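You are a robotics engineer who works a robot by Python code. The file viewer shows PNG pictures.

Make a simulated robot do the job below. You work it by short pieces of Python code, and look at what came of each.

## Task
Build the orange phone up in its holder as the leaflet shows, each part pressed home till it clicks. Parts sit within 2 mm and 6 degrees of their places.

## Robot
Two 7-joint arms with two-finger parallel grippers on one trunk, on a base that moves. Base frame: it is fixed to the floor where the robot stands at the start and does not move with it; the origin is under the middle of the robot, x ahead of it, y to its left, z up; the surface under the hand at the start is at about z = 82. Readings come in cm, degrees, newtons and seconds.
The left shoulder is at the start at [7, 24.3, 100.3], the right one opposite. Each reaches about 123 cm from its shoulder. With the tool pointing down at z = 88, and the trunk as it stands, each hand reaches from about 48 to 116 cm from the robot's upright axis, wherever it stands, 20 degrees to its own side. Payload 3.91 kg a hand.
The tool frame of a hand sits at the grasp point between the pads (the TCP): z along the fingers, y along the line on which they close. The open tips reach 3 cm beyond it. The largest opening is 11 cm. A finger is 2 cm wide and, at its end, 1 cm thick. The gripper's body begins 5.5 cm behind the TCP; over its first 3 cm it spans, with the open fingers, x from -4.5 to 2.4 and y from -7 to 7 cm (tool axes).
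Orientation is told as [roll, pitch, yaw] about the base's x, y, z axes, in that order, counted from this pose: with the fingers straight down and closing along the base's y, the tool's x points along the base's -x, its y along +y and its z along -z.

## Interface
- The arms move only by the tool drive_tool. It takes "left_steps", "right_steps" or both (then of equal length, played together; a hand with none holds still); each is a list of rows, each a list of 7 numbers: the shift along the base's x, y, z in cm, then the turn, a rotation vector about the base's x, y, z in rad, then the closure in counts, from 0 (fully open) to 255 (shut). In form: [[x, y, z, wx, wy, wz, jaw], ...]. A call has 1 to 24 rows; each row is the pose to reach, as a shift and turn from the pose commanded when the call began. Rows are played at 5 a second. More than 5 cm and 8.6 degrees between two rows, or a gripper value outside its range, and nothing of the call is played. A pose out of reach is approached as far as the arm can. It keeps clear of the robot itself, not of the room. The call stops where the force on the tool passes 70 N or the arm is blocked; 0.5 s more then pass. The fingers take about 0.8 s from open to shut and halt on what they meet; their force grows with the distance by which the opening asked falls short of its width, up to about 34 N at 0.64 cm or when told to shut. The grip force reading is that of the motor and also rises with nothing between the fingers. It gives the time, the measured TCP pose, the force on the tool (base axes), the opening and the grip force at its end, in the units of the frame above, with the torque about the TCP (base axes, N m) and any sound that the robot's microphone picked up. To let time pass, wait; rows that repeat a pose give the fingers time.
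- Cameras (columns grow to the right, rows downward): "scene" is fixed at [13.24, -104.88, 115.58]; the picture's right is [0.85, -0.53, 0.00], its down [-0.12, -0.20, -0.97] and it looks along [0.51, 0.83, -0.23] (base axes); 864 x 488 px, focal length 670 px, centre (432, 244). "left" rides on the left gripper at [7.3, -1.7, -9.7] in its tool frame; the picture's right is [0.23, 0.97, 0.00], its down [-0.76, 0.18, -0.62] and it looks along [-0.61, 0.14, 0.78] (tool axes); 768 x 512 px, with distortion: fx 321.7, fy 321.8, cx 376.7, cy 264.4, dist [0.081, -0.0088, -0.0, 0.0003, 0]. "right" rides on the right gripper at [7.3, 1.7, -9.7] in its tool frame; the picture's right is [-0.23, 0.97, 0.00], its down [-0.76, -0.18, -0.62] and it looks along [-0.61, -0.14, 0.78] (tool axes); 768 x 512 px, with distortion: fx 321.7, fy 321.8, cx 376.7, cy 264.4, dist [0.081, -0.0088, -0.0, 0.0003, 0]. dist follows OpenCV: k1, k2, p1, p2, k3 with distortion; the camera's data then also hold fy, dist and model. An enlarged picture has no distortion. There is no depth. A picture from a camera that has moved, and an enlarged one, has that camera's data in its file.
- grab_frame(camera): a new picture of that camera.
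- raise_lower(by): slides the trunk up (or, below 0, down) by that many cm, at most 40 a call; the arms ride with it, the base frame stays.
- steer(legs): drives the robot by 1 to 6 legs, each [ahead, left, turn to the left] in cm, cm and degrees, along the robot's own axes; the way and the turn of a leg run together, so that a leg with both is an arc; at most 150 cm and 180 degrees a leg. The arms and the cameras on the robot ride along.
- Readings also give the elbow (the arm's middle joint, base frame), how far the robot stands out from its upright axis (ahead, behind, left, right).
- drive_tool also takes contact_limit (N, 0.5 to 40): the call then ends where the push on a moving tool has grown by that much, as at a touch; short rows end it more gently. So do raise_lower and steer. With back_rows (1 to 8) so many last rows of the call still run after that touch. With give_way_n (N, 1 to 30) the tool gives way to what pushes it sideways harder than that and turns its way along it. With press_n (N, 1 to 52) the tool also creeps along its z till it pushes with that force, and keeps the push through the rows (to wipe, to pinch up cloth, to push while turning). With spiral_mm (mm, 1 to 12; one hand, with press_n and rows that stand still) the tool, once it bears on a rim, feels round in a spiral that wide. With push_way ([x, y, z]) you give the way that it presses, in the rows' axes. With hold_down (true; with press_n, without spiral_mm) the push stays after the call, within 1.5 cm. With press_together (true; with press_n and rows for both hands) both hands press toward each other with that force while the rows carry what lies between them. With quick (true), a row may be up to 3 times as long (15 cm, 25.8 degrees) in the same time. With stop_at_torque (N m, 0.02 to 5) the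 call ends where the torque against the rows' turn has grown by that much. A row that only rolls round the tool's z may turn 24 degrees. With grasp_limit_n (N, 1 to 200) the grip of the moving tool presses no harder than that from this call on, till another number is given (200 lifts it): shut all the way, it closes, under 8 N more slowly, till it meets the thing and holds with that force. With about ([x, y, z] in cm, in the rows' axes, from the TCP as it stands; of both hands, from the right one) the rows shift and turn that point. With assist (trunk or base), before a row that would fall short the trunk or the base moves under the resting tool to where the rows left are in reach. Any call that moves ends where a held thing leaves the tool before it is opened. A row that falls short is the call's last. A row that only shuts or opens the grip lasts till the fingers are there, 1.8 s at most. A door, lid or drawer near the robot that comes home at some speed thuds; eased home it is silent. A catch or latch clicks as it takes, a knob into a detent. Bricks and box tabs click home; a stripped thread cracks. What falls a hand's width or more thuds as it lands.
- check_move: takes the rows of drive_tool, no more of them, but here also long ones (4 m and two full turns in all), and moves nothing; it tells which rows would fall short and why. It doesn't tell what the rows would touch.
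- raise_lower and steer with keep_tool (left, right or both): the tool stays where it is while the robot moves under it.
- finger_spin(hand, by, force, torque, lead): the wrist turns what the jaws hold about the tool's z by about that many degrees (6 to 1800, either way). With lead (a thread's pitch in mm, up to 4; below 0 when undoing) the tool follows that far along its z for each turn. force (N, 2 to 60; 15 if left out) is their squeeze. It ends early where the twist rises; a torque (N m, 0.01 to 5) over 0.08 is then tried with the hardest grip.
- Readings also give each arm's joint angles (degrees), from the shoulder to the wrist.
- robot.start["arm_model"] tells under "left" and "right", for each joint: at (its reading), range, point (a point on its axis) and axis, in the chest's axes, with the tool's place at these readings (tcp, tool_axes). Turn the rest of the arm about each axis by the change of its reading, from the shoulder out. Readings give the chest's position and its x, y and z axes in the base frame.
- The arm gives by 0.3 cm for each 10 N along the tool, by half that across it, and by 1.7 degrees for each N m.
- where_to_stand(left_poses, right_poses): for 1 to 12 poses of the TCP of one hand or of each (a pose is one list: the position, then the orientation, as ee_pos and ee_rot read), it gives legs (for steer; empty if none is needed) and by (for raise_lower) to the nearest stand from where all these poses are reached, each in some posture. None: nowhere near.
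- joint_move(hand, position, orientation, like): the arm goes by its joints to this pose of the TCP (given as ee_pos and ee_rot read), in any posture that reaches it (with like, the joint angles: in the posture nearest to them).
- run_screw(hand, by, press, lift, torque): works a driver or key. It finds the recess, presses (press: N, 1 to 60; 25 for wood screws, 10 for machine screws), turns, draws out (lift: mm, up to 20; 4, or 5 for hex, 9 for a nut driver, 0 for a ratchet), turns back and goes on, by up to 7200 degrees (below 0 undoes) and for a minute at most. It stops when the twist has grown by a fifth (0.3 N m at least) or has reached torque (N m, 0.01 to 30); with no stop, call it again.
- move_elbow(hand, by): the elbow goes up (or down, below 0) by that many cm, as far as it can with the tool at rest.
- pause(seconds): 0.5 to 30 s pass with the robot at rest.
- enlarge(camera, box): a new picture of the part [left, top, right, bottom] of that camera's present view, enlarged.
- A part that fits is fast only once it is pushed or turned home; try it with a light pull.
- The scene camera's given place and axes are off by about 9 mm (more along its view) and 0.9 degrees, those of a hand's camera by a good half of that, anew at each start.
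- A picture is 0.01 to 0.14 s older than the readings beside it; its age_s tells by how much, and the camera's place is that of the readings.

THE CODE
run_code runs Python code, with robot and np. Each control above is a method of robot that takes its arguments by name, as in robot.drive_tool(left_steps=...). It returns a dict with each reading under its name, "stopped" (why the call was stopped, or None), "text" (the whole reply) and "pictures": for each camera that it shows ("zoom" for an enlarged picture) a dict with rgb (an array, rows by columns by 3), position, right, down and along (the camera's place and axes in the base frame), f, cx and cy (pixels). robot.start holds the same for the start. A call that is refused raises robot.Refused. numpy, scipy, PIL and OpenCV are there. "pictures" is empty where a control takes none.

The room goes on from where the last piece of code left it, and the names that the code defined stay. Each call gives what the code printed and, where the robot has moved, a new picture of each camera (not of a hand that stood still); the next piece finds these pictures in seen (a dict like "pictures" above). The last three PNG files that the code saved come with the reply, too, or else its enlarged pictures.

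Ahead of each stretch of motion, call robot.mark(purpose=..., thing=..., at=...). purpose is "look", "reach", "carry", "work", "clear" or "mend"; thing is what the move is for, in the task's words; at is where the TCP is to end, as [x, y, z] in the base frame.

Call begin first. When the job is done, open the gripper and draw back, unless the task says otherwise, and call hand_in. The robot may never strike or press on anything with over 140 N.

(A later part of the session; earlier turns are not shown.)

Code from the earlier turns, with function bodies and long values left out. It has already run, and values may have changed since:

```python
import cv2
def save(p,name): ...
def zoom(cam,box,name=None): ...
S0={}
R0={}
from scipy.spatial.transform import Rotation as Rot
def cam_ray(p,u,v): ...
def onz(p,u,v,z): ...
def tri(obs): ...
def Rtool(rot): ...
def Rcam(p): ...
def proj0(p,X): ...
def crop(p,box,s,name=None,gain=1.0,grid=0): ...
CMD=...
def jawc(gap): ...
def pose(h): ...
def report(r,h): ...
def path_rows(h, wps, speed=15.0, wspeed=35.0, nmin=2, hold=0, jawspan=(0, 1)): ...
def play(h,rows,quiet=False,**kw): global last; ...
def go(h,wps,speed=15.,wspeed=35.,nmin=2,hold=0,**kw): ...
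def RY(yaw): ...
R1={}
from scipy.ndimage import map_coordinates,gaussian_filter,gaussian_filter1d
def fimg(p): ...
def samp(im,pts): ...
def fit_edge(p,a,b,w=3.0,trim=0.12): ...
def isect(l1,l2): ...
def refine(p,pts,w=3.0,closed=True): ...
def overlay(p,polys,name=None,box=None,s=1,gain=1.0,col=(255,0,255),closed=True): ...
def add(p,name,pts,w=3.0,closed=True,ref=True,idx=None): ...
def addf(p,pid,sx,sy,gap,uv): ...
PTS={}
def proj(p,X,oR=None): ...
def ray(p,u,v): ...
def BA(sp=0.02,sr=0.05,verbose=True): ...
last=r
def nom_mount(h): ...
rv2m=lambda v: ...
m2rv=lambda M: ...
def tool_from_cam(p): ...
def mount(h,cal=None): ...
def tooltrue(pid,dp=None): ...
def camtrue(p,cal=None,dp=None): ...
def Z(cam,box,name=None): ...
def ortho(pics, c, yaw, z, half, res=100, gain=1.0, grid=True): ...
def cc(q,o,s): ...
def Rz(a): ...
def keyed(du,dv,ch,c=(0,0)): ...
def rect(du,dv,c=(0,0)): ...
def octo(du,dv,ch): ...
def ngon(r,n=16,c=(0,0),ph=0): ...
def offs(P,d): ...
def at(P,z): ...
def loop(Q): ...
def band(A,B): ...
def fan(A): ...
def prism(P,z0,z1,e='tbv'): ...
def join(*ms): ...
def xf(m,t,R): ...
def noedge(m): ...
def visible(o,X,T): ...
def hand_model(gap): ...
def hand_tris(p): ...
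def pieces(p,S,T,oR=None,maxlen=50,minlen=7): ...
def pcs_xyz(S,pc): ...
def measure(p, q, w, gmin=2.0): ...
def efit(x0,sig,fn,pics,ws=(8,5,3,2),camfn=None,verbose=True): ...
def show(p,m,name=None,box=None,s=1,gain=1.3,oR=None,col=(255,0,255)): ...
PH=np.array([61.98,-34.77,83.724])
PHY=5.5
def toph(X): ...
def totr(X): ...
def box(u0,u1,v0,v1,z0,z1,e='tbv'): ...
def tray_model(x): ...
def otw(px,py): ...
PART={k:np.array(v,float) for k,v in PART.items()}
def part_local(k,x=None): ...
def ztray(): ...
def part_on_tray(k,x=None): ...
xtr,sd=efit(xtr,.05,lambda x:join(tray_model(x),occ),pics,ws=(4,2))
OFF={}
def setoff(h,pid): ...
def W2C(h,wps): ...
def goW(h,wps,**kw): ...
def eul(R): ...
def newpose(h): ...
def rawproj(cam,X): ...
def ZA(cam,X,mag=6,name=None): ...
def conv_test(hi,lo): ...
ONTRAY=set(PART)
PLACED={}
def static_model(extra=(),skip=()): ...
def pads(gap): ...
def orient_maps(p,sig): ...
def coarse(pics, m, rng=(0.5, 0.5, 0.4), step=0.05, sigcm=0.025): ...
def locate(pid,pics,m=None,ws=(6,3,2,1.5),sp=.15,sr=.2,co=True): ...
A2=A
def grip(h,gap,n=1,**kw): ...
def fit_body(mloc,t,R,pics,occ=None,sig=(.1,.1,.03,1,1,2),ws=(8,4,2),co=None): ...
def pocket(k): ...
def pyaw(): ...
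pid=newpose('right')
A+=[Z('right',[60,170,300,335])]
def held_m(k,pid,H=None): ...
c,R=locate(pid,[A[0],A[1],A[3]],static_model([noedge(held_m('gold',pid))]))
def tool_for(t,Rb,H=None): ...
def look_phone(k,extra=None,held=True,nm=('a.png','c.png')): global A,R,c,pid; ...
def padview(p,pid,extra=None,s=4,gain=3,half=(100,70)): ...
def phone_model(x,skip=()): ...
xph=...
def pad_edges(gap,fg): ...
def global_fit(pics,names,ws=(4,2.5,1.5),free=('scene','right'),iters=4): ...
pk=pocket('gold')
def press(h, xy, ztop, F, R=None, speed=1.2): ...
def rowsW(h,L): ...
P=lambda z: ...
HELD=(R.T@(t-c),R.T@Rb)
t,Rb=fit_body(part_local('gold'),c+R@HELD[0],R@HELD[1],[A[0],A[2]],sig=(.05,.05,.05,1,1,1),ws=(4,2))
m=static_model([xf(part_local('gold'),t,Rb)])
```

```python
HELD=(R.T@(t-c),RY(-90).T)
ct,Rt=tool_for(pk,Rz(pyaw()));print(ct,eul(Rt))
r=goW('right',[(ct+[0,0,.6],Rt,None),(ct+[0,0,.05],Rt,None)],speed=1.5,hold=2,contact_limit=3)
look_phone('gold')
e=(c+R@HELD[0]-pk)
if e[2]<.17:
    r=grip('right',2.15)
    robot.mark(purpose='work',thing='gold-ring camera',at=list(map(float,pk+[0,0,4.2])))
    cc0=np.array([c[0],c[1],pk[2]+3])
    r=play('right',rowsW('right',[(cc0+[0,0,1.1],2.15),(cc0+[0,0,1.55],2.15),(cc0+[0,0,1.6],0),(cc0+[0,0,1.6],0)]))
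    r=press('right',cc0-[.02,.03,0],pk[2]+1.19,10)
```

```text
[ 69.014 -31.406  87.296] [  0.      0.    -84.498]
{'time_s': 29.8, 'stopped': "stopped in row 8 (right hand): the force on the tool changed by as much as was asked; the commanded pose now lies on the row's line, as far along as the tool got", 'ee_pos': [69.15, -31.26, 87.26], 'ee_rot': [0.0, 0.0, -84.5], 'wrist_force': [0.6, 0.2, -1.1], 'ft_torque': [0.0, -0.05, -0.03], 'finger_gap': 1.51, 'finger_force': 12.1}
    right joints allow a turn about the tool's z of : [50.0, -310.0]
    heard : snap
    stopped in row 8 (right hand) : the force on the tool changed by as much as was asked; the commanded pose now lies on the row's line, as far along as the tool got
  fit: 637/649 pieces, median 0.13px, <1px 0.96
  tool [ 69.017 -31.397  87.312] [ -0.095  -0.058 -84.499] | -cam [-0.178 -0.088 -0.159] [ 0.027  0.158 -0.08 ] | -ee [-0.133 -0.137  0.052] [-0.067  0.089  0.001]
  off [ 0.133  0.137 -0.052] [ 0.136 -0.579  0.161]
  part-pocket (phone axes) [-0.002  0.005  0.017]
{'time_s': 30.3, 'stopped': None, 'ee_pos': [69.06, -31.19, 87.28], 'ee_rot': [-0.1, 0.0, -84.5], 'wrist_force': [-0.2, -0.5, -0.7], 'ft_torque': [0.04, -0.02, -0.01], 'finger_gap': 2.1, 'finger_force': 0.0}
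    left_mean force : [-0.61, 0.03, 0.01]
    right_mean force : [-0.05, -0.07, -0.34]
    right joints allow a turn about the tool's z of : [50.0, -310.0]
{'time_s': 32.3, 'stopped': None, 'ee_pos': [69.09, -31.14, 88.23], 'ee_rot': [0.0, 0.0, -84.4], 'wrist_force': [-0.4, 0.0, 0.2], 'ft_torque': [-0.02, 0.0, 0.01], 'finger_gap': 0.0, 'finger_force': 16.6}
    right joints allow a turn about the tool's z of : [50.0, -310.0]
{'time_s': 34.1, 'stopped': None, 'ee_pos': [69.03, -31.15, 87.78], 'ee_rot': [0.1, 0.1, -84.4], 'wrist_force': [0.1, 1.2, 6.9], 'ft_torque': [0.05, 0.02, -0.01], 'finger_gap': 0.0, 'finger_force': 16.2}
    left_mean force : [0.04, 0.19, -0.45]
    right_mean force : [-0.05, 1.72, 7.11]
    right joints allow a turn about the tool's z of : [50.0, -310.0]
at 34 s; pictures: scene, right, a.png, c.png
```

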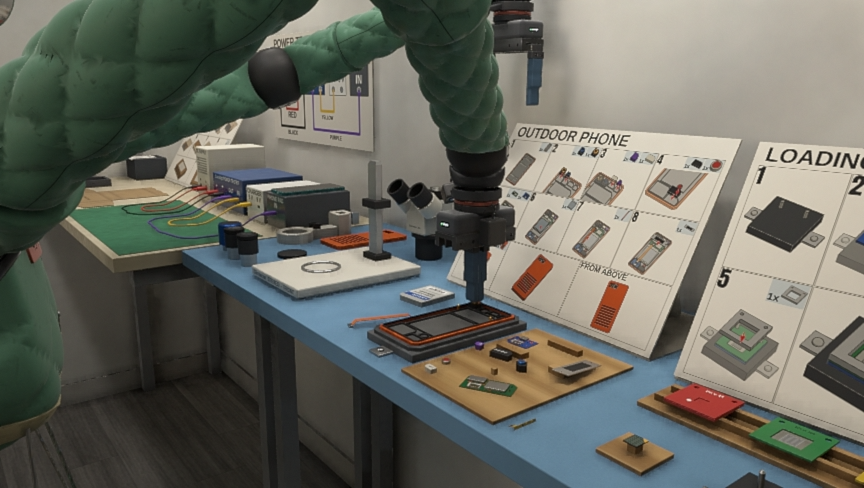

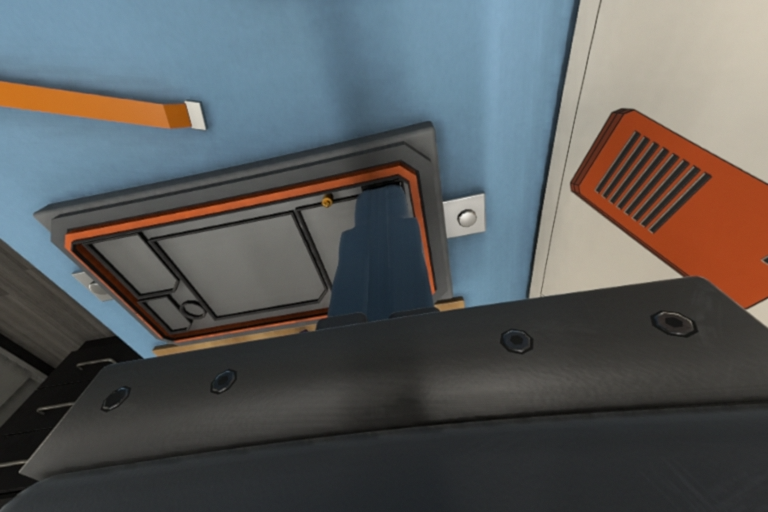

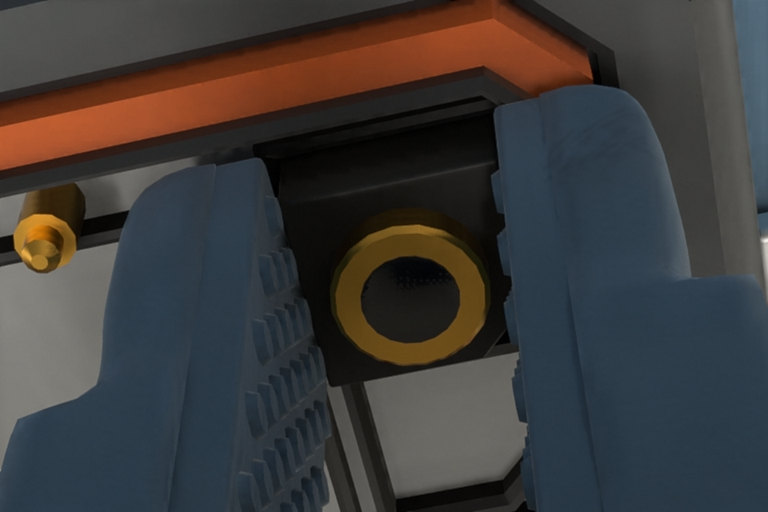

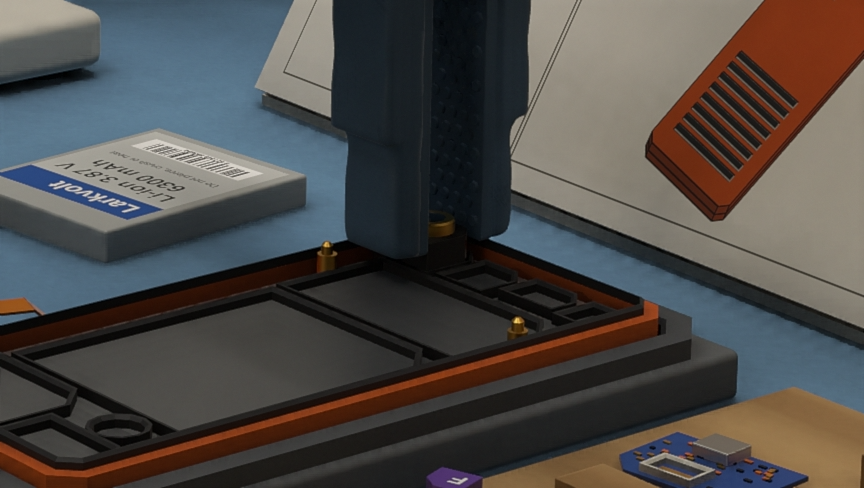

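```python
def update_phone(pics):
    global PH,PHY
    m=join(phone_model(xph,skip=tuple(SEAT)),*[noedge(m) for m in PLACED.values()]);ml=xf(m,-PH,np.eye(3))
    x,sd=efit([0,0,0],[.05,.05,.2],lambda x:xf(ml,PH+[x[0],x[1],0],Rz(x[2])),pics,ws=(4,2,1.5))
    PH=PH+[x[0],x[1],0];PHY+=x[2];print('  phone moved',x,sd);refresh()
SEAT={}
def refresh():
    PLACED.clear()
    for k,dz in SEAT.items(): PLACED[k]=xf(part_local(k),pocket(k)+[0,0,dz],Rz(pyaw()))
SEAT['gold']=.02;refresh()
def scene_phone(): return [ZA('scene',PH+Rz(PHY)@[3,0,0],6),ZA('scene',PH+Rz(PHY)@[-4,0,0],6)]
pid=newpose('right');update_phone(scene_phone())
# boards
yb=np.degrees(np.arctan2(*(PTS['pcb1']-PTS['pcb0'])[1::-1]));cb=(PTS['pcb1']+PTS['pcb4'])/2
loc=lambda X,c,y:((np.array(X)-c)@Rz(y))[...,:2]
def rr(Q): return [*Q.mean(0),*(np.abs(Q-Q.mean(0)).mean(0)*2)]
zt=ztray()
sock=[onz(R1['b'],u,v,zt+.3) for u,v in[(232,224),(272,259),(228,316),(188,282)]]
PART['main']=np.array([cb[0],cb[1],yb,3.0,5.98,.6,.12,*rr(loc([PTS[f'can{i}'] for i in range(4)],cb,yb)),.43,*rr(loc(sock,cb,yb)),.32,.09,*rr(loc([PTS[f'can2_{i}'] for i in range(4)],cb,yb)),.43])
q=[onz(R0['b'],u,v,zt+.12) for u,v in[(426,310),(421,394),(583,340)]]
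ys=np.degrees(np.arctan2(*(q[0]-q[1])[1::-1]));cs=(q[0]+q[2])/2
usb=[onz(R0['b'],u,v,zt+.43) for u,v in[(499,347),(544,333),(541,360),(496,376)]];sock=[onz(R0['b'],u,v,zt+.32) for u,v in[(493,298),(559,275),(555,305),(490,328)]]
PART['sub']=np.array([cs[0],cs[1],ys,2.6,3.6,.6,.12,*rr(loc(usb,cs,ys)),.43,*rr(loc(sock,cs,ys)),.32,.09])
print(PART['main'],PART['sub'])
def part_local(k,x=None):
    x=PART[k] if x is None else x
    if k in EXTRA: return EXTRA[k](x)
    if k=='mot': return prism(ngon(x[3]/2,16),0,x[6],'tb')
    m=prism(keyed(*x[3:6]),0,x[6])
    if k in('gold','blue'): m=join(m,prism(ngon(x[7],14),x[6],x[6]+x[8],'tb'))
    if k in('main','sub'):
        O=rect(x[14],x[15],x[12:14]);I=offs(O,-x[17]);Q=[at(O,x[6]),at(O,x[16]),at(I,x[16]-.05),at(I,x[6])]
        m=join(m,prism(rect(x[9],x[10],x[7:9]),x[6],x[11]),(np.concatenate([loop(a) for a in Q]),np.concatenate([band(a,b) for a,b in zip(Q[:-1],Q[1:])])))
        if k=='main': m=join(m,prism(rect(x[20],x[21],x[18:20]),x[6],x[22]))
    return m
EXTRA={}
for k,pp in(('main',[R0['a'],R1['b'],S0['t2'],S0['t1']]),('sub',[R0['b'],R1['g'],A2[6],S0['t1']])):
    occ=noedge(join(tray_model(xtr),*[part_on_tray(j) for j in PART if j!=k]))
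    PART[k],sd=efit(PART[k],[.1,.1,2]+[.05]*(len(PART[k])-3),lambda x:join(part_on_tray(k,x),occ),pp,ws=(4,2,1.5));print(k,PART[k]);ONTRAY.add(k)
show(R1['b'],part_on_tray('main'),'a.png',box=(50,150,420,512),s=2.5);show(A2[6],part_on_tray('sub'),'b.png',s=1.3);save(A2[7],'c.png')
```

```text
fit: 483/485 pieces, median 0.15px, <1px 0.98
  phone moved [-0.027 -0.006 -0.011] [0.002 0.002 0.027]
[ 56.608 -51.381  33.877   3.      5.98    0.6     0.12   -0.198  -0.998   1.758   2.358   0.43   -0.902   1.387   0.888   1.375   0.32    0.09
   0.646   1.595   1.053   1.958   0.43 ] [  67.947  -43.114 -166.9      2.6      3.6      0.6      0.12    -0.801   -0.183    0.854    0.973    0.43     0.68    -0.227    0.867    1.382
    0.32     0.09 ]
  fit: 309/309 pieces, median 0.28px, <1px 0.88
main [ 56.603 -51.383  33.911   2.992   5.967   0.597   0.133  -0.191  -0.998   1.759   2.365   0.406  -0.896   1.395   0.884   1.384   0.317   0.118
   0.63    1.595   1.091   1.964   0.426]
  fit: 174/174 pieces, median 0.24px, <1px 0.95
sub [  67.958  -43.096 -167.89     2.585    3.585    0.598    0.126   -0.793   -0.181    0.83     0.976    0.434    0.697   -0.198    0.88     1.378
    0.309    0.116]
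at 34 s; pictures: a.png, b.png, c.png
```

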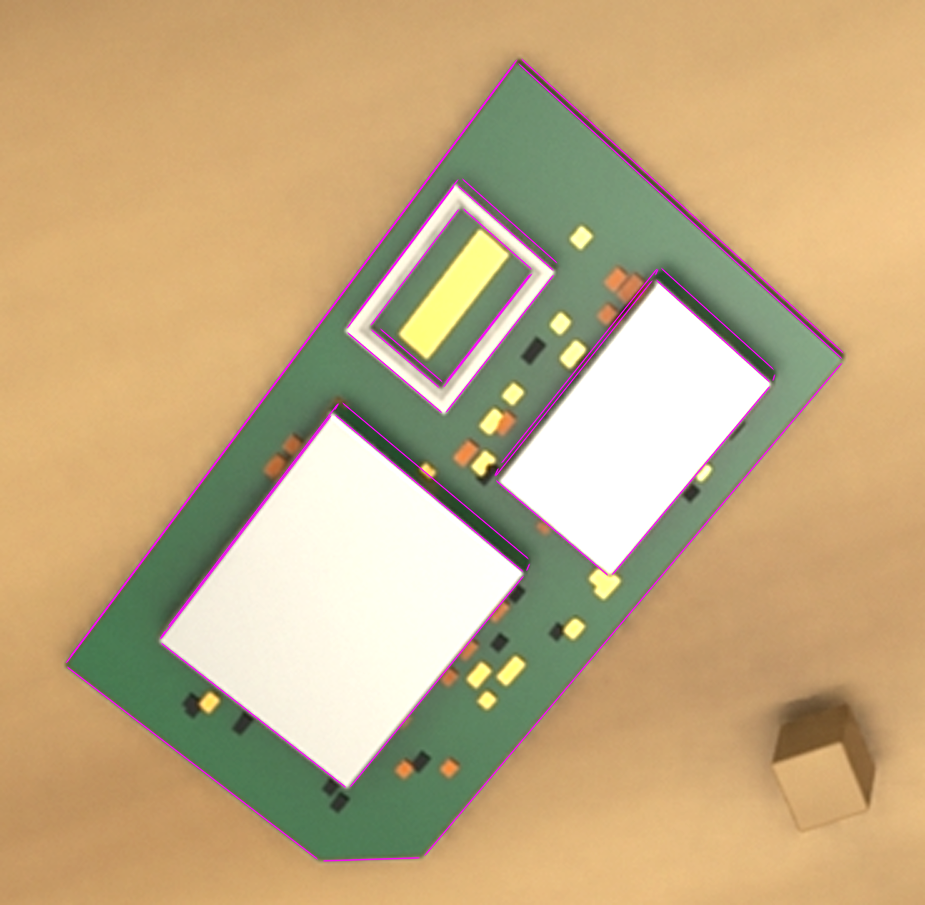

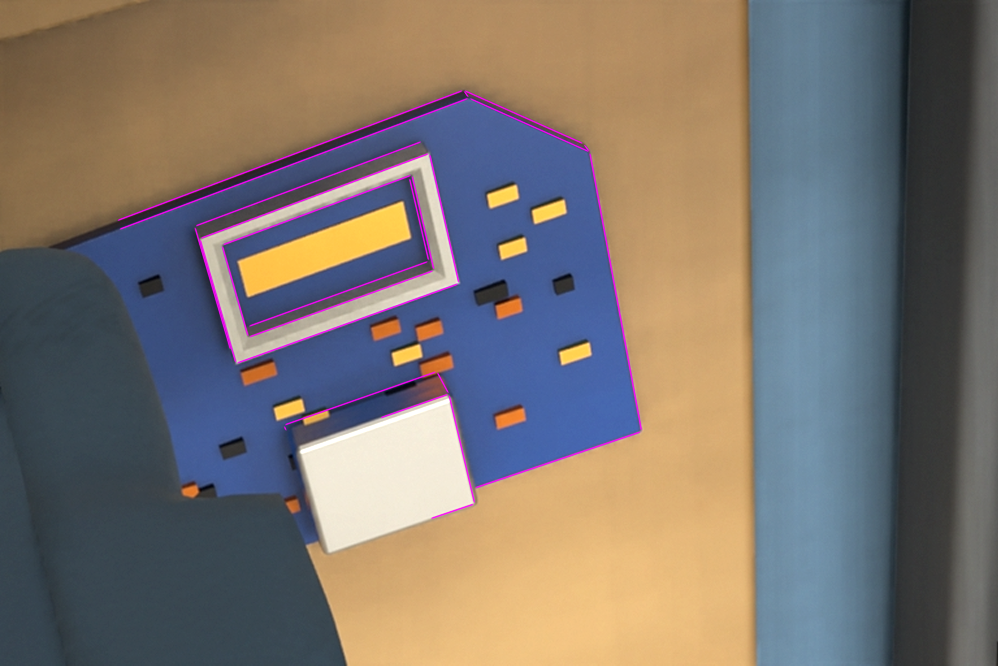

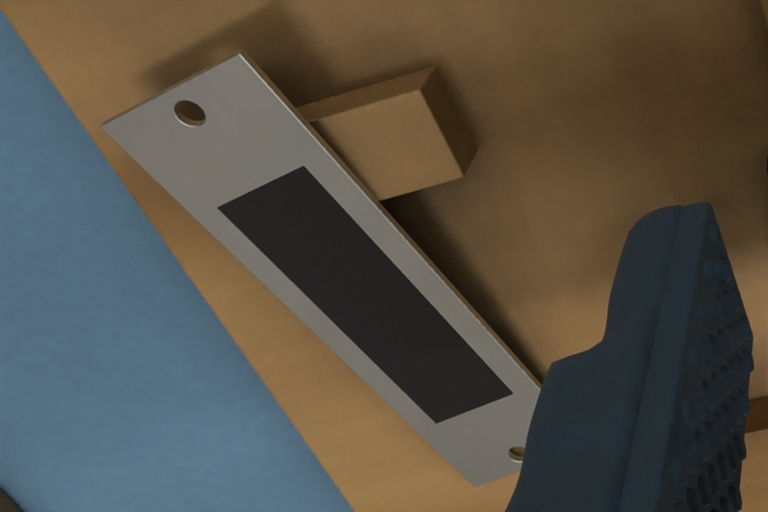

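```python
NAME=dict(gold='gold-ring camera',blue='blue-ring camera',ear='earpiece',F='purple front camera',spk='speaker',mot='vibration motor',main='green main board',sub='blue charging board',batt='battery',flex='flex cable',plate='shield plate',cover='back cover')
fl=lambda v:[round(float(a),2) for a in v]
def here(h='right'): return CMD[h]['p']-OFF[h][0]
def grasp_pose(k,yaw,hz,xoff=0,yoff=0):
    g=PART[k];R=RY(yaw);return np.array([g[0],g[1],ztray()+hz])+R@[xoff,yoff,0],R
def look_tray(k,skip=(),nm=('a.png','c.png')):
    global pid,A,c,R
    pid=newpose('right');g=PART[k];X=[g[0],g[1],83.0]
    A=[ZA('right',X,6 if k not in('main',) else 3.5,nm[0]),Z('right',[60,0,400,260]),ZA('scene',X,6,nm[1]),Z('right',[370,0,710,260])]
    c,R=locate(pid,[A[0],A[1],A[3]],static_model([noedge(part_on_tray(j)) for j in skip],skip=skip));setoff('right',pid)
def approach(k,G,gap,up=3.0,hov=.55,speed=12):
    robot.mark(purpose='reach',thing=NAME[k],at=fl(G[0]))
    p=here();zt=max(p[2],G[0][2])+up
    r=goW('right',[([p[0],p[1],zt-.8],None,None),([G[0][0],G[0][1],zt-1.0],G[1],gap),(G[0]+[0,0,hov],G[1],gap)],speed=speed,wspeed=40,hold=1)
    look_tray(k)
k='blue';G=grasp_pose(k,PART[k][2]+90,3.67,xoff=.2);print(G[0])
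approach(k,G,2.2)
```

```text
[ 62.253 -49.74   86.198]
{'time_s': 37.3, 'stopped': None, 'ee_pos': [62.23, -49.38, 86.77], 'ee_rot': [0.2, -0.7, -42.4], 'wrist_force': [-0.6, -0.1, 0.2], 'ft_torque': [-0.02, -0.05, -0.01], 'finger_gap': 2.19, 'finger_force': 0.0}
    right joints allow a turn about the tool's z of : [110.0, -250.0]
  fit: 247/369 pieces, median 0.38px, <1px 0.56
  tool [ 62.192 -49.486  86.821] [  0.118  -0.873 -42.32 ] | -cam [-0.193  0.22   0.023] [-0.106  0.011 -0.062] | -ee [-0.038 -0.106  0.051] [-0.177 -0.073  0.079]
  off [ 0.194 -0.118 -0.126] [0.636 0.147 0.085]
at 37 s; pictures: scene, right, a.png, c.png
```

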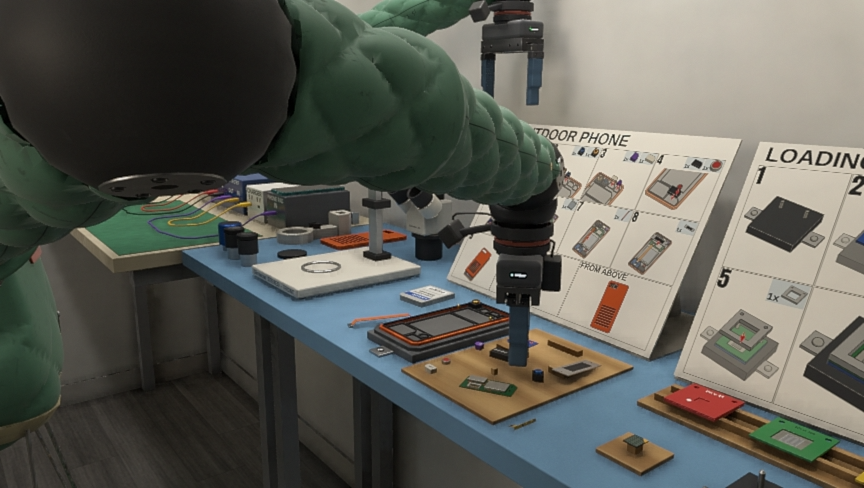

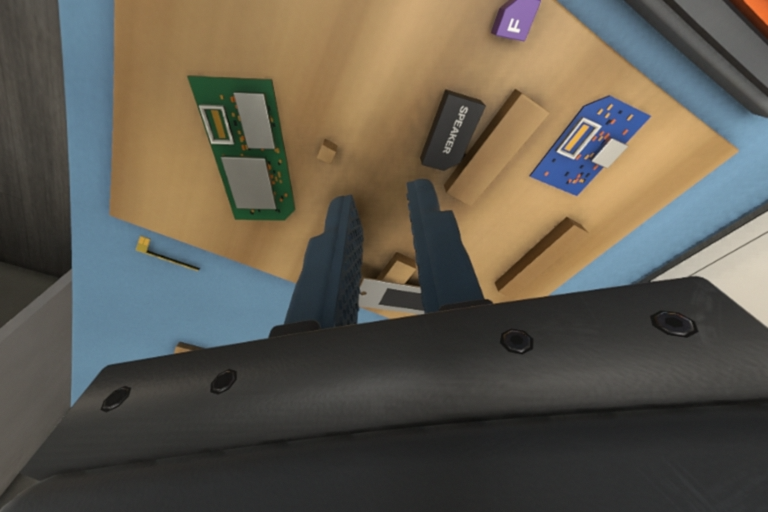

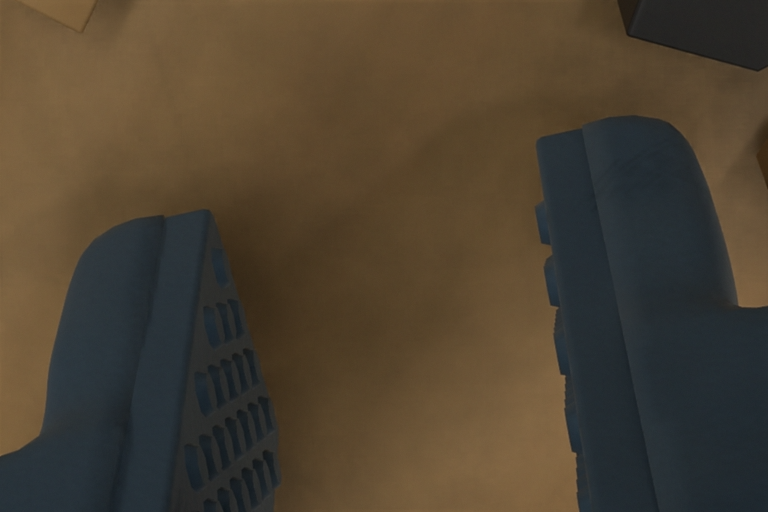

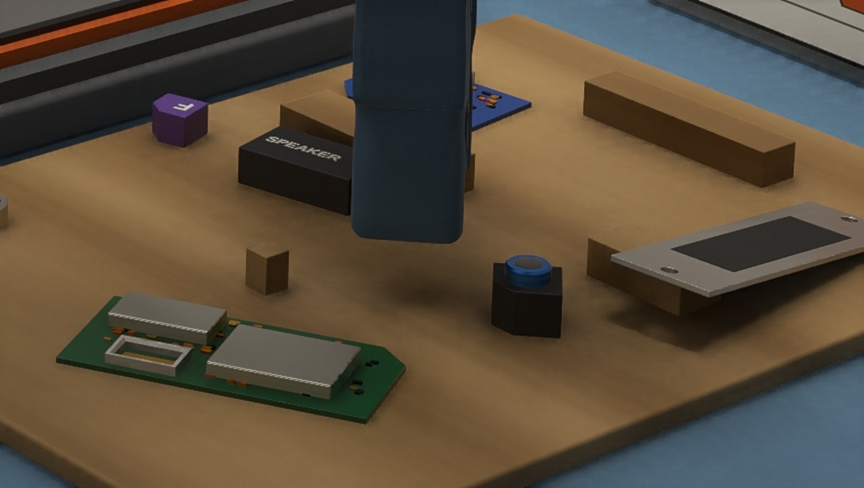

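```python
print(last['right_elbow'],last['right_joint angles'],last['chest position'],last['trunk travel left (down, up)'])
X=onz(A[2],528,264,ztray()+1.13);print(X)
PART['blue'][:2]=X[:2]
c,R=locate(pid,[A[0],A[1],A[3]],static_model(skip=('blue',)));setoff('right',pid)
t,Rb=fit_body(part_local('blue'),[X[0],X[1],ztray()],Rz(PART['blue'][2]),[A[2]],sig=(.1,.1,.001,.01,.01,5),ws=(6,4,2))
PART['blue'][:2]=t[:2];PART['blue'][2]=Rot.from_matrix(Rb).as_euler('xyz',degrees=True)[2]
m=static_model();show(A[2],m,'a.png',s=1.5,gain=1.8);show(A[3],m,'b.png');
```

```text
[19.31, -74.66, 116.14] [-27.8, 109.9, 24.5, 118.4, 102.3, -77.0, 78.4] [0.8, -0.59, 100.47] [-44.9, 49.1]
[ 62.419 -52.738  83.658]
  fit: 246/250 pieces, median 0.37px, <1px 0.83
  tool [ 62.191 -49.485  86.822] [  0.11   -0.889 -42.321] | -cam [-0.193  0.221  0.024] [-0.122  0.005 -0.063] | -ee [-0.039 -0.105  0.052] [-0.193 -0.079  0.078]
  off [ 0.194 -0.119 -0.126] [0.652 0.153 0.086]
  fit: 24/25 pieces, median 0.34px, <1px 0.88
  body [ 62.359 -52.815  82.528] [  -0.       0.    -130.748] sd [0.011 0.013 0.001 0.01  0.01  0.7  ]
at 37 s; pictures: a.png, b.png
```

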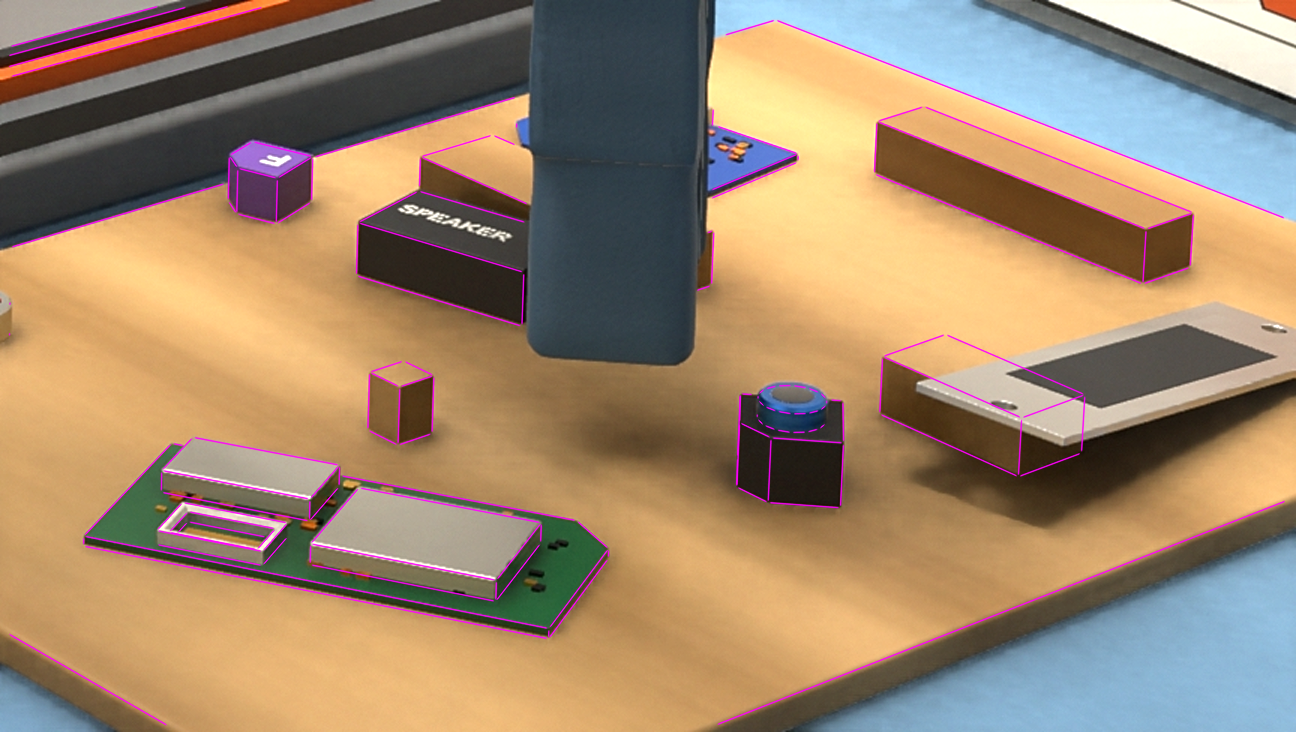

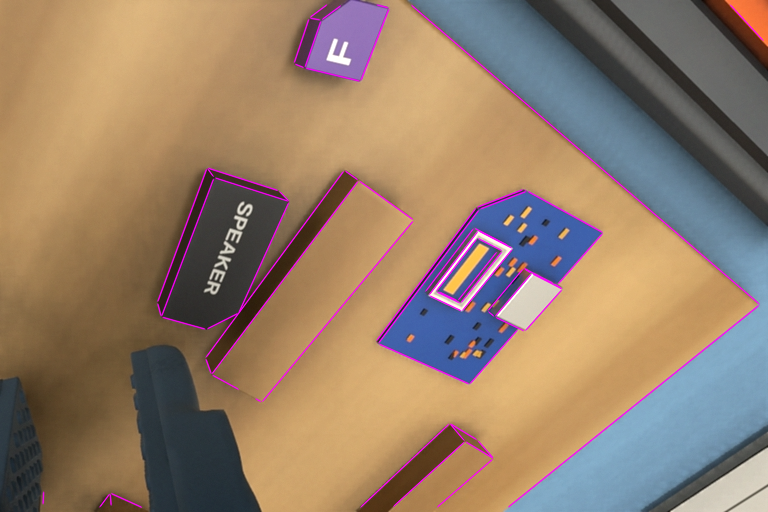

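```python
pc_=[tri([(A2[7],*a),(S0['t1'],*b)]) for a,b in[((242,54),(524,296)),((103,124),(622,332)),((475,487),(819,273)),((189,113),(581,309)),((304,166),(584,287)),((218,208),(644,310)),((436,423),(764,276)),((511,393),(704,255))]]
for a in pc_: print(a)
Q=np.array([a[0] for a in pc_]);eu=Q[0]-Q[1];ev=Q[1]-Q[2];print(np.linalg.norm(eu),np.linalg.norm(ev))
eu/=np.linalg.norm(eu);ev/=np.linalg.norm(ev);U,_,V=np.linalg.svd(np.array([eu,ev,np.cross(eu,ev)]).T);Rp=U@V;tp=(Q[0]+Q[2])/2
print((Q-tp)@Rp)
def plate_local(x):
    m=prism(rect(x[0],x[1]),-x[2],0,'tb')
    S=[loop(at(rect(x[3],x[4],x[5:7]),0.005))]+[loop(at(ngon(x[9],8,(x[7],s*x[8])),0)) for s in(1,-1)]
    return np.concatenate([m[0]]+S),m[1]
L=(Q-tp)@Rp
x0=np.r_[np.zeros(6),L[0,0]*2,L[0,1]*2,.08,L[4,0]-L[5,0],L[5,1]-L[6,1],0,0,L[3,0],L[3,1],.16]
x,sd=efit(x0,[.1]*3+[1]*3+[.05]*10,lambda x:xf(plate_local(x[6:]),tp+x[:3],rv2m(np.radians(x[3:6]))@Rp),[A2[7],A2[5],S0['t1'],A[2]],ws=(4,2,1.5))
PLATE=(tp+x[:3],rv2m(np.radians(x[3:6]))@Rp);PART['plate']=x[6:];EXTRA['plate']=plate_local
print(PLATE[0],Rot.from_matrix(PLATE[1]).as_euler('xyz',degrees=True),PART['plate'])
LOOSE={'plate':xf(part_local('plate'),*PLATE)}
def static_model(extra=(),skip=()):
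    return join(phone_model(xph,skip=tuple(PLACED)+tuple(skip)),tray_model(xtr),*[part_on_tray(k) for k in ONTRAY if k not in skip],*[m for k,m in {**PLACED,**LOOSE}.items() if k not in skip],*extra)
def plan(poses,cen,half=5,name='a.png',extra=()):
    s=400/half;im=np.full((800,800,3),255,np.uint8);f=lambda X:np.round(np.stack([400-(X[...,1]-cen[1])*s,400-(X[...,0]-cen[0])*s],-1)).astype(np.int32)
    zt=min((c+R@[0,0,3])[2] for c,R,g in poses)
    for a in static_model(extra)[0]: cv2.polylines(im,[f(a)],False,(255,0,0) if a[:,2].max()>zt-.03 else (150,150,150),1,cv2.LINE_AA)
    for c,R,g in poses:
        for sg in(1,-1): cv2.polylines(im,[f(at(rect(2,1.05,(0,sg*(g/2+.525))),3)@R.T+c)],True,(0,0,255),1,cv2.LINE_AA)
    save(im,name)
k='blue';G=grasp_pose(k,PART[k][2]+90,3.67,xoff=.2);plan([(*G,2.2)],G[0])
```

```text
(array([ 63.832, -53.508,  83.771]), [0.002503005077501602, 0.0025030050774921386])
(array([ 64.339, -55.597,  83.73 ]), [0.01207795924117549, 0.01207795924118351])
(array([ 71.354, -53.797,  82.666]), [0.01420992712242413, 0.014209927122434603])
(array([ 64.376, -54.478,  83.757]), [0.002970116969487652, 0.0029701169694961406])
(array([ 65.325, -53.519,  83.613]), [0.012295957496352454, 0.01229595749632861])
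(array([ 65.642, -54.845,  83.595]), [0.01801055768351107, 0.018010557683499077])
(array([ 69.842, -53.784,  82.933]), [0.00707768690947166, 0.00707768690947772])
(array([ 69.511, -52.466,  82.951]), [0.0053793404500914075, 0.0053793404500856274])
2.150823527166973 7.319539712278499
[[ 1.057  3.654 -0.   ]
 [-1.094  3.665  0.   ]
 [-1.057 -3.654  0.   ]
 [-0.016  3.364  0.05 ]
 [ 0.683  2.202  0.062]
 [-0.68   2.214  0.069]
 [-0.675 -2.168  0.043]
 [ 0.684 -2.166  0.034]]
  fit: 172/173 pieces, median 0.12px, <1px 0.94
[ 67.578 -53.66   83.242] [  8.562  -1.312 104.223] [ 2.187  7.308  0.113  1.414  4.405 -0.011 -0.022 -0.002  3.33   0.18 ]
at 37 s; pictures: a.png
```

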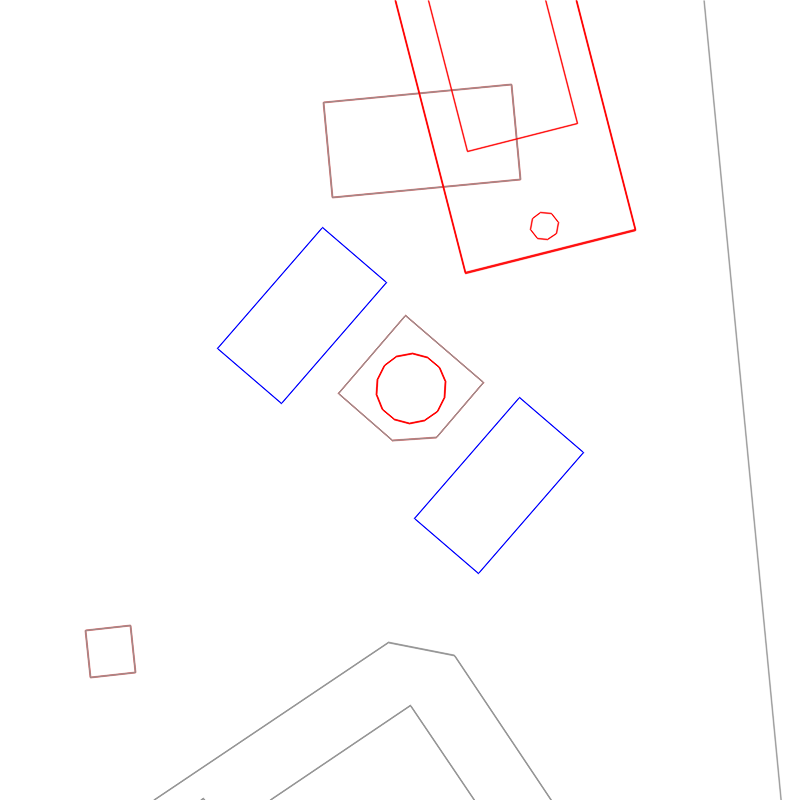

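```python
def path_rows(h,wps,speed=15.,wspeed=35.,nmin=2,hold=0,sm=.12):
    c=CMD[h]; X=[np.r_[np.zeros(6),c['jaw']]];T=[0.]
    for w in wps:
        x=X[-1].copy();x[:3]=np.array(w[0],float)-c['p']
        if w[1] is not None:
            v=m2rv(w[1]@c['R'].T);a=np.linalg.norm(v)
            if a>1e-6:
                v2=v*(a-2*np.pi)/a
                if np.linalg.norm(v2-x[3:6])<np.linalg.norm(v-x[3:6]): v=v2
            x[3:6]=v
        if w[2] is not None: x[6]=w[2]
        sp=w[3] if len(w)>3 else speed
        T.append(T[-1]+max(np.linalg.norm(x[:3]-X[-1][:3])/sp,np.degrees(np.linalg.norm(x[3:6]-X[-1][3:6]))/wspeed,.02));X.append(x)
    X=np.array(X);T=np.array(T);pad=2*sm
    t=np.arange(-pad,T[-1]+pad+.005,.01);Y=np.array([np.interp(t,T,X[:,k]) for k in range(7)]).T
    Y=gaussian_filter1d(Y,sm/.01,axis=0,mode='nearest',truncate=2.0)
    n=max(nmin,int(np.ceil((T[-1]+2*pad-.1)*5)));ts=np.linspace(-pad+.05,T[-1]+pad-.05,n+1)[1:]
    rows=np.array([np.interp(ts,t,Y[:,k]) for k in range(7)]).T;rows[-1]=X[-1];rows[:,6]=np.clip(np.round(rows[:,6],3),0,255)
    if np.ptp(X[:,6])<1e-6: rows[:,6]=c['jaw']
    return np.vstack([rows]+[rows[-1:]]*hold)
def W2C(h,wps): return [(np.array(w[0])+OFF[h][0],None if w[1] is None else OFF[h][1]@w[1],None if w[2] is None else jawc(w[2]),*w[3:]) for w in wps]
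def approach(k,G,gap,zt=89.5,hov=.9,speed=11,purpose='reach'):
    robot.mark(purpose=purpose,thing=NAME[k],at=fl(G[0]))
    p=here()
    r=goW('right',[([p[0],p[1],max(zt,p[2])],None,None,5),([G[0][0],G[0][1],zt-.5],G[1],gap),(G[0]+[0,0,hov],G[1],gap,3)],speed=speed,wspeed=40,hold=1)
    look_tray(k)
approach(k,G,2.2,zt=88.3,speed=6)
```

```text
{'time_s': 39.1, 'stopped': None, 'ee_pos': [62.37, -52.75, 86.97], 'ee_rot': [0.3, 0.4, -40.8], 'wrist_force': [0.2, -0.4, -0.7], 'ft_torque': [0.01, -0.01, -0.02], 'finger_gap': 2.19, 'finger_force': 0.1}
    right joints allow a turn about the tool's z of : [100.0, -240.0]
  fit: 325/377 pieces, median 0.46px, <1px 0.62
  tool [ 62.247 -52.782  86.995] [  0.175   0.211 -40.783] | -cam [-0.193 -0.063  0.123] [-0.073  0.03  -0.136] | -ee [-0.123 -0.032  0.025] [-0.219 -0.061  0.018]
  off [ 0.154 -0.021 -0.023] [0.382 0.107 0.121]
at 39 s; pictures: scene, right, a.png, c.png
```

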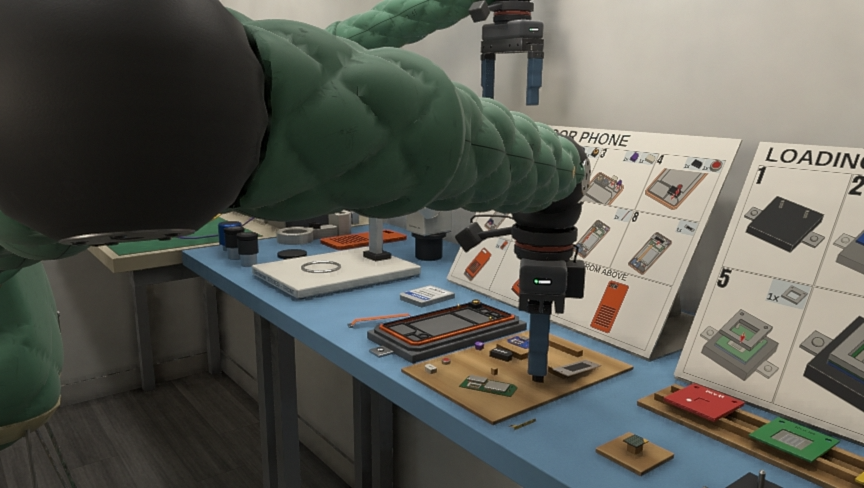

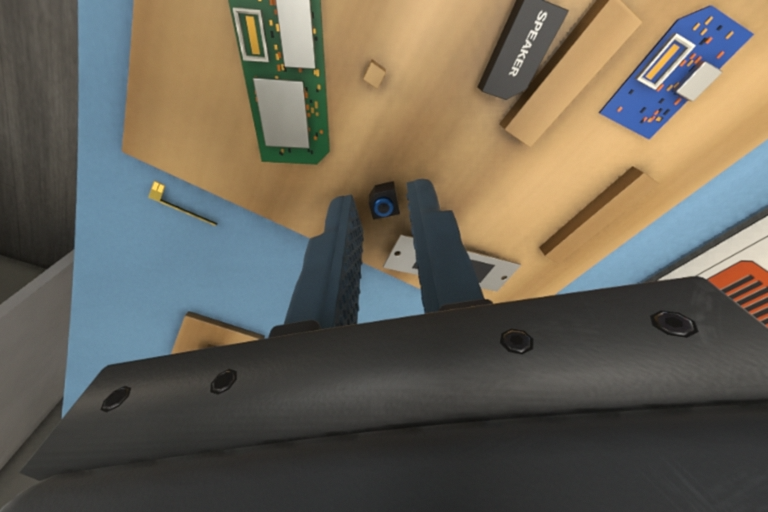

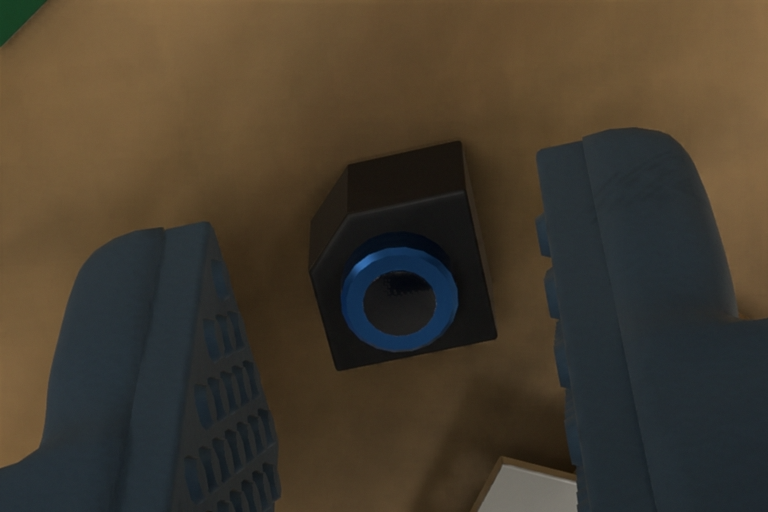

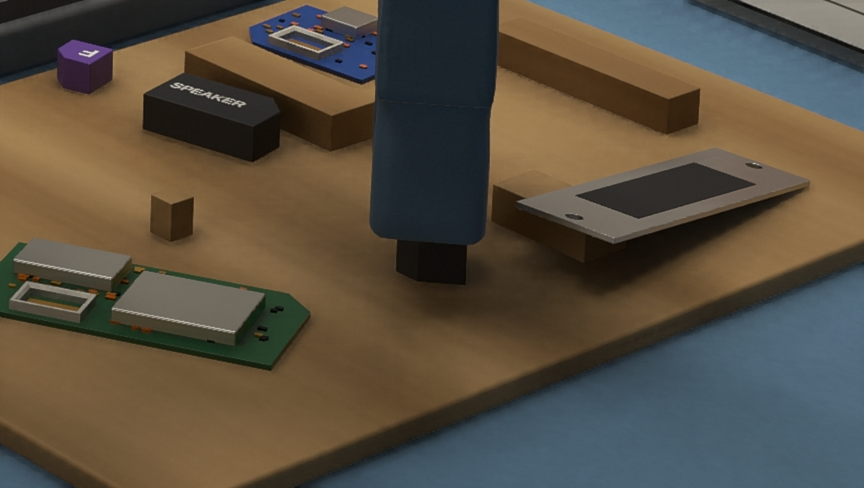

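```python
def refit_on_tray(k,pics):
    g=PART[k];t,Rb=fit_body(part_local(k),[g[0],g[1],ztray()],Rz(g[2]),pics,occ=static_model(skip=(k,)),sig=(.1,.1,.001,.01,.01,3),ws=(8,4,2),co=(.24,.24,0))
    g[:2]=t[:2];y=Rot.from_matrix(Rb).as_euler('xyz',degrees=True)[2];g[2]+=(y-g[2]+180)%360-180
    return t,Rb
def descend(k,G,gap):
    r=goW('right',[(G[0],G[1],gap)],speed=2,hold=2)
    look_tray(k);e=G[0]-c;print('  err',e);return e
def take(k,e=None,F=14):
    global HELD
    j=CMD['right']['jaw']
    if e is None: rows=[[0,0,0,0,0,0,255]]*2
    else: rows=[[*e,0,0,0,j]]*2+[[*e,0,0,0,255]]*2
    r=play('right',rows,grasp_limit_n=F)
    look_tray(k,skip=(k,));t,Rb=refit_on_tray(k,[A[0],A[2]])
    HELD=(R.T@(t-c),R.T@Rb);print('  held',HELD[0]);show(A[0],part_on_tray(k),'a.png',gain=1.8);ONTRAY.discard(k)
c,R=locate(pid,[A[0],A[1],A[3]],static_model([noedge(part_on_tray(k))],skip=(k,)));setoff('right',pid)
refit_on_tray(k,[A[0],A[2]])
G=grasp_pose(k,PART[k][2]+90,3.67,xoff=.2)
e=descend(k,G,2.2)
if np.abs(e).max()<.15: take(k,None if abs(e[2])<.025 else e)
```

```text
fit: 242/250 pieces, median 0.32px, <1px 0.84
  tool [ 62.248 -52.781  86.998] [  0.157   0.199 -40.779] | -cam [-0.192 -0.061  0.125] [-0.094  0.033 -0.132] | -ee [-0.122 -0.031  0.028] [-0.24  -0.059  0.021]
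  off [ 0.153 -0.022 -0.026] [0.404 0.105 0.118]
  fit: 56/57 pieces, median 0.68px, <1px 0.72
  body [ 62.329 -52.882  82.528] [  -0.      -0.    -130.996] sd [0.002 0.002 0.001 0.01  0.01  0.215]
{'time_s': 40.4, 'stopped': None, 'ee_pos': [62.25, -52.58, 86.11], 'ee_rot': [-0.1, 0.2, -40.8], 'wrist_force': [0.7, -0.4, -0.6], 'ft_torque': [0.0, 0.02, -0.01], 'finger_gap': 2.19, 'finger_force': 0.0}
    left_mean force : [0.44, 0.36, 0.17]
    right_mean force : [0.03, -0.27, 0.26]
    right joints allow a turn about the tool's z of : [100.0, -240.0]
  fit: 362/371 pieces, median 0.36px, <1px 0.82
  tool [ 62.204 -52.674  86.239] [ -0.316   0.178 -40.769] | -cam [-0.068  0.009 -0.007] [-0.113  0.012 -0.075] | -ee [-0.046 -0.094  0.129] [-0.178  0.124  0.032]
  off [ 0.128 -0.1   -0.067] [ 0.526 -0.235 -0.112]
  err [-0.025 -0.077 -0.041]
{'time_s': 42.2, 'stopped': None, 'ee_pos': [62.25, -52.78, 86.09], 'ee_rot': [0.0, 0.1, -40.8], 'wrist_force': [-0.2, 1.0, -0.5], 'ft_torque': [0.0, -0.01, -0.01], 'finger_gap': 1.23, 'finger_force': 11.4}
    left_mean force : [-0.3, 0.05, -0.04]
    right_mean force : [-0.09, -0.24, 0.16]
    right joints allow a turn about the tool's z of : [100.0, -240.0]
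  fit: 233/241 pieces, median 0.35px, <1px 0.85
  tool [ 62.175 -52.763  86.232] [ -0.231   0.032 -40.756] | -cam [-0.107 -0.096  0.007] [-0.255 -0.012 -0.026] | -ee [-0.075  0.017  0.142] [-0.219  0.099  0.044]
  off [ 0.131 -0.088 -0.1  ] [ 0.558 -0.069 -0.124]
  fit: 34/38 pieces, median 0.54px, <1px 0.55
  body [ 62.327 -52.907  82.528] [  -0.      -0.    -130.393] sd [0.003 0.003 0.001 0.01  0.01  0.451]
  held [-0.212  0.005  3.703]
at 42 s; pictures: scene, right, c.png, a.png
```

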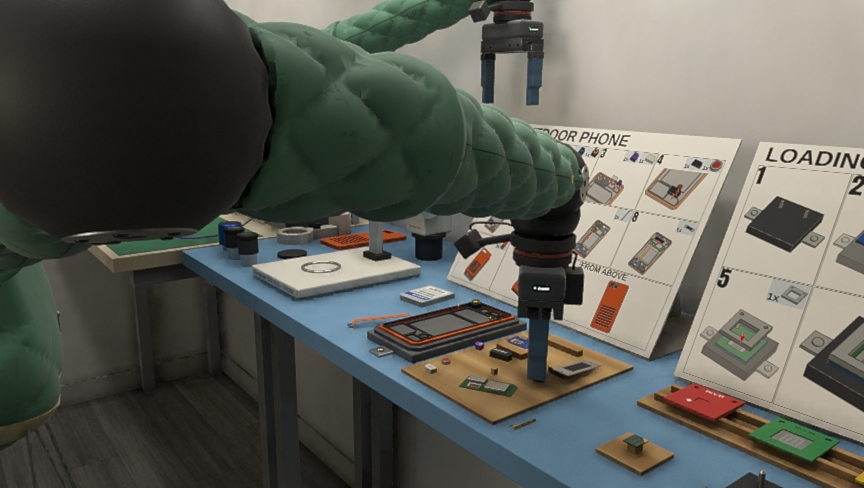

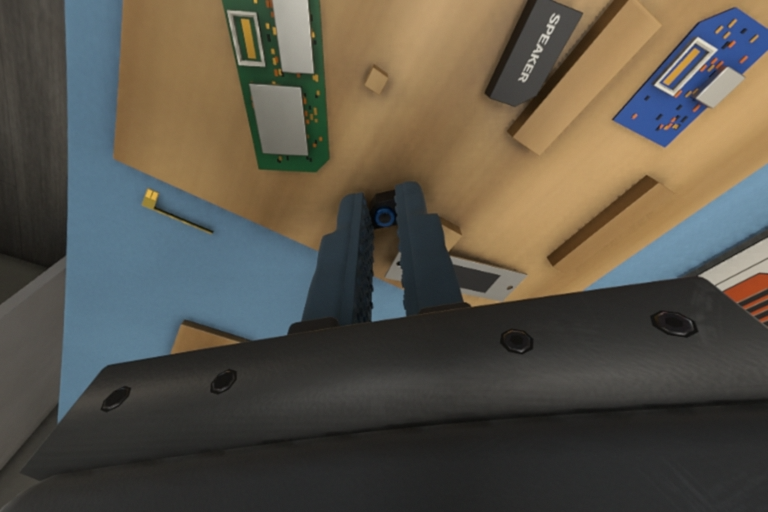

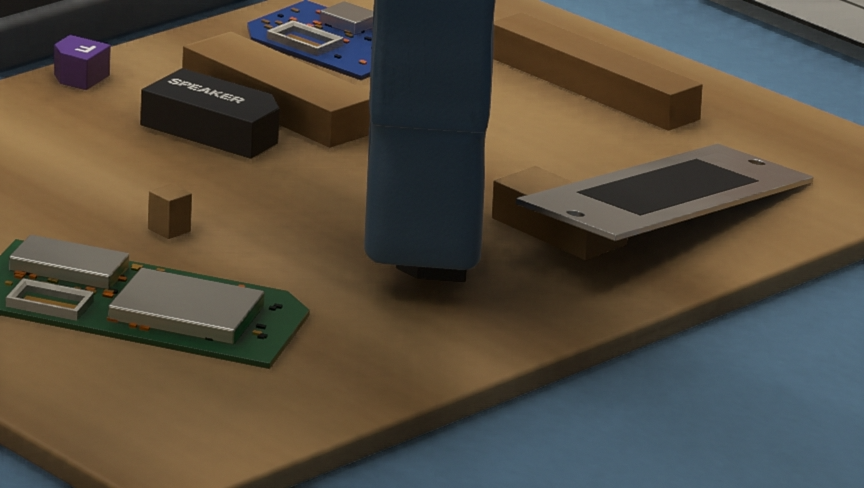

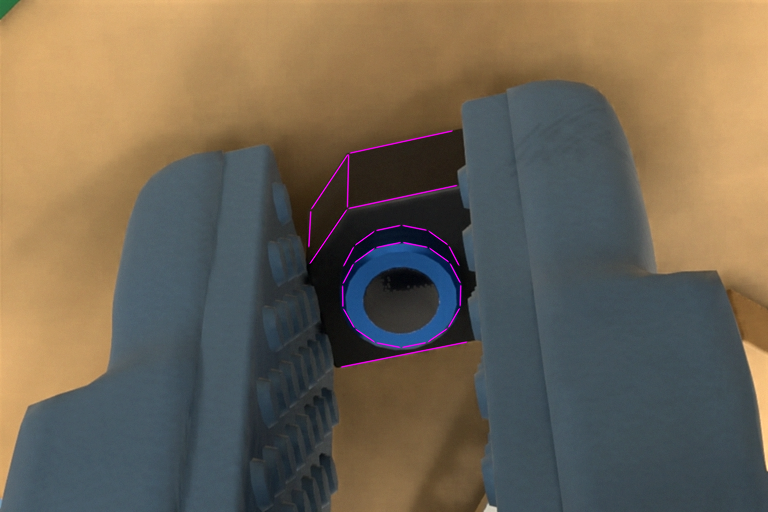

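```python
def carry(k,hov=1.5,zt=90.3,speed=10,tgt=None,dyaw=0):
    pk=pocket(k) if tgt is None else tgt;ct,Rt=tool_for(pk,Rz(pyaw()+dyaw));p=here()
    robot.mark(purpose='carry',thing=NAME[k],at=fl(ct))
    r=goW('right',[([p[0],p[1],zt-.7],None,None,5),([ct[0],ct[1],zt],Rt,None),(ct+[0,0,hov],Rt,None,3)],speed=speed,wspeed=40,hold=2)
def check_held(k,sig=(.05,.05,.03,.5,.5,.5)):
    t,Rb=fit_body(part_local(k),c+R@HELD[0],R@HELD[1],[A[0],A[2]],occ=static_model(),sig=sig,ws=(5,3,2))
    print('  in hand',R.T@(t-c),'was',HELD[0],np.degrees(m2rv(Rb@(R@HELD[1]).T)))
    m=static_model([held_m(k,pid)]);show(A[0],m,'a.png',s=1.3,gain=2);save(padview(A[2],pid,m),'c.png');return t,Rb
HELD=(HELD[0],RY(90).T)
carry(k);look_phone(k);check_held(k)
```

```text
{'time_s': 48.5, 'stopped': None, 'ee_pos': [69.34, -33.65, 88.71], 'ee_rot': [-0.4, -0.9, 95.2], 'wrist_force': [0.5, 0.5, -0.5], 'ft_torque': [0.0, 0.02, -0.01], 'finger_gap': 1.23, 'finger_force': 11.6}
    left_mean force : [0.24, -0.01, 0.13]
    right_mean force : [-0.04, -0.06, -0.2]
    right joints allow a turn about the tool's z of : [230.0, -120.0]
  fit: 663/682 pieces, median 0.17px, <1px 0.89
  tool [ 69.192 -33.693  88.802] [-0.434 -0.877 95.273] | -cam [-0.257 -0.03   0.091] [-0.035  0.013  0.005] | -ee [-0.148 -0.043  0.092] [-0.02  -0.036  0.073]
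  off [ 0.143  0.003 -0.045] [-0.356  0.28   0.099]
  part-pocket (phone axes) [ 0.009 -0.033  1.448]
  fit: 45/45 pieces, median 0.50px, <1px 0.73
  body [ 69.205 -33.451  85.146] [ 0.878 -0.676  5.291] sd [0.005 0.01  0.016 0.224 0.299 0.303]
  in hand [-0.184 -0.007  3.659] was [-0.212  0.005  3.703] [ 0.023 -0.241  0.024]
at 49 s; pictures: scene, right, a.png, c.png
```

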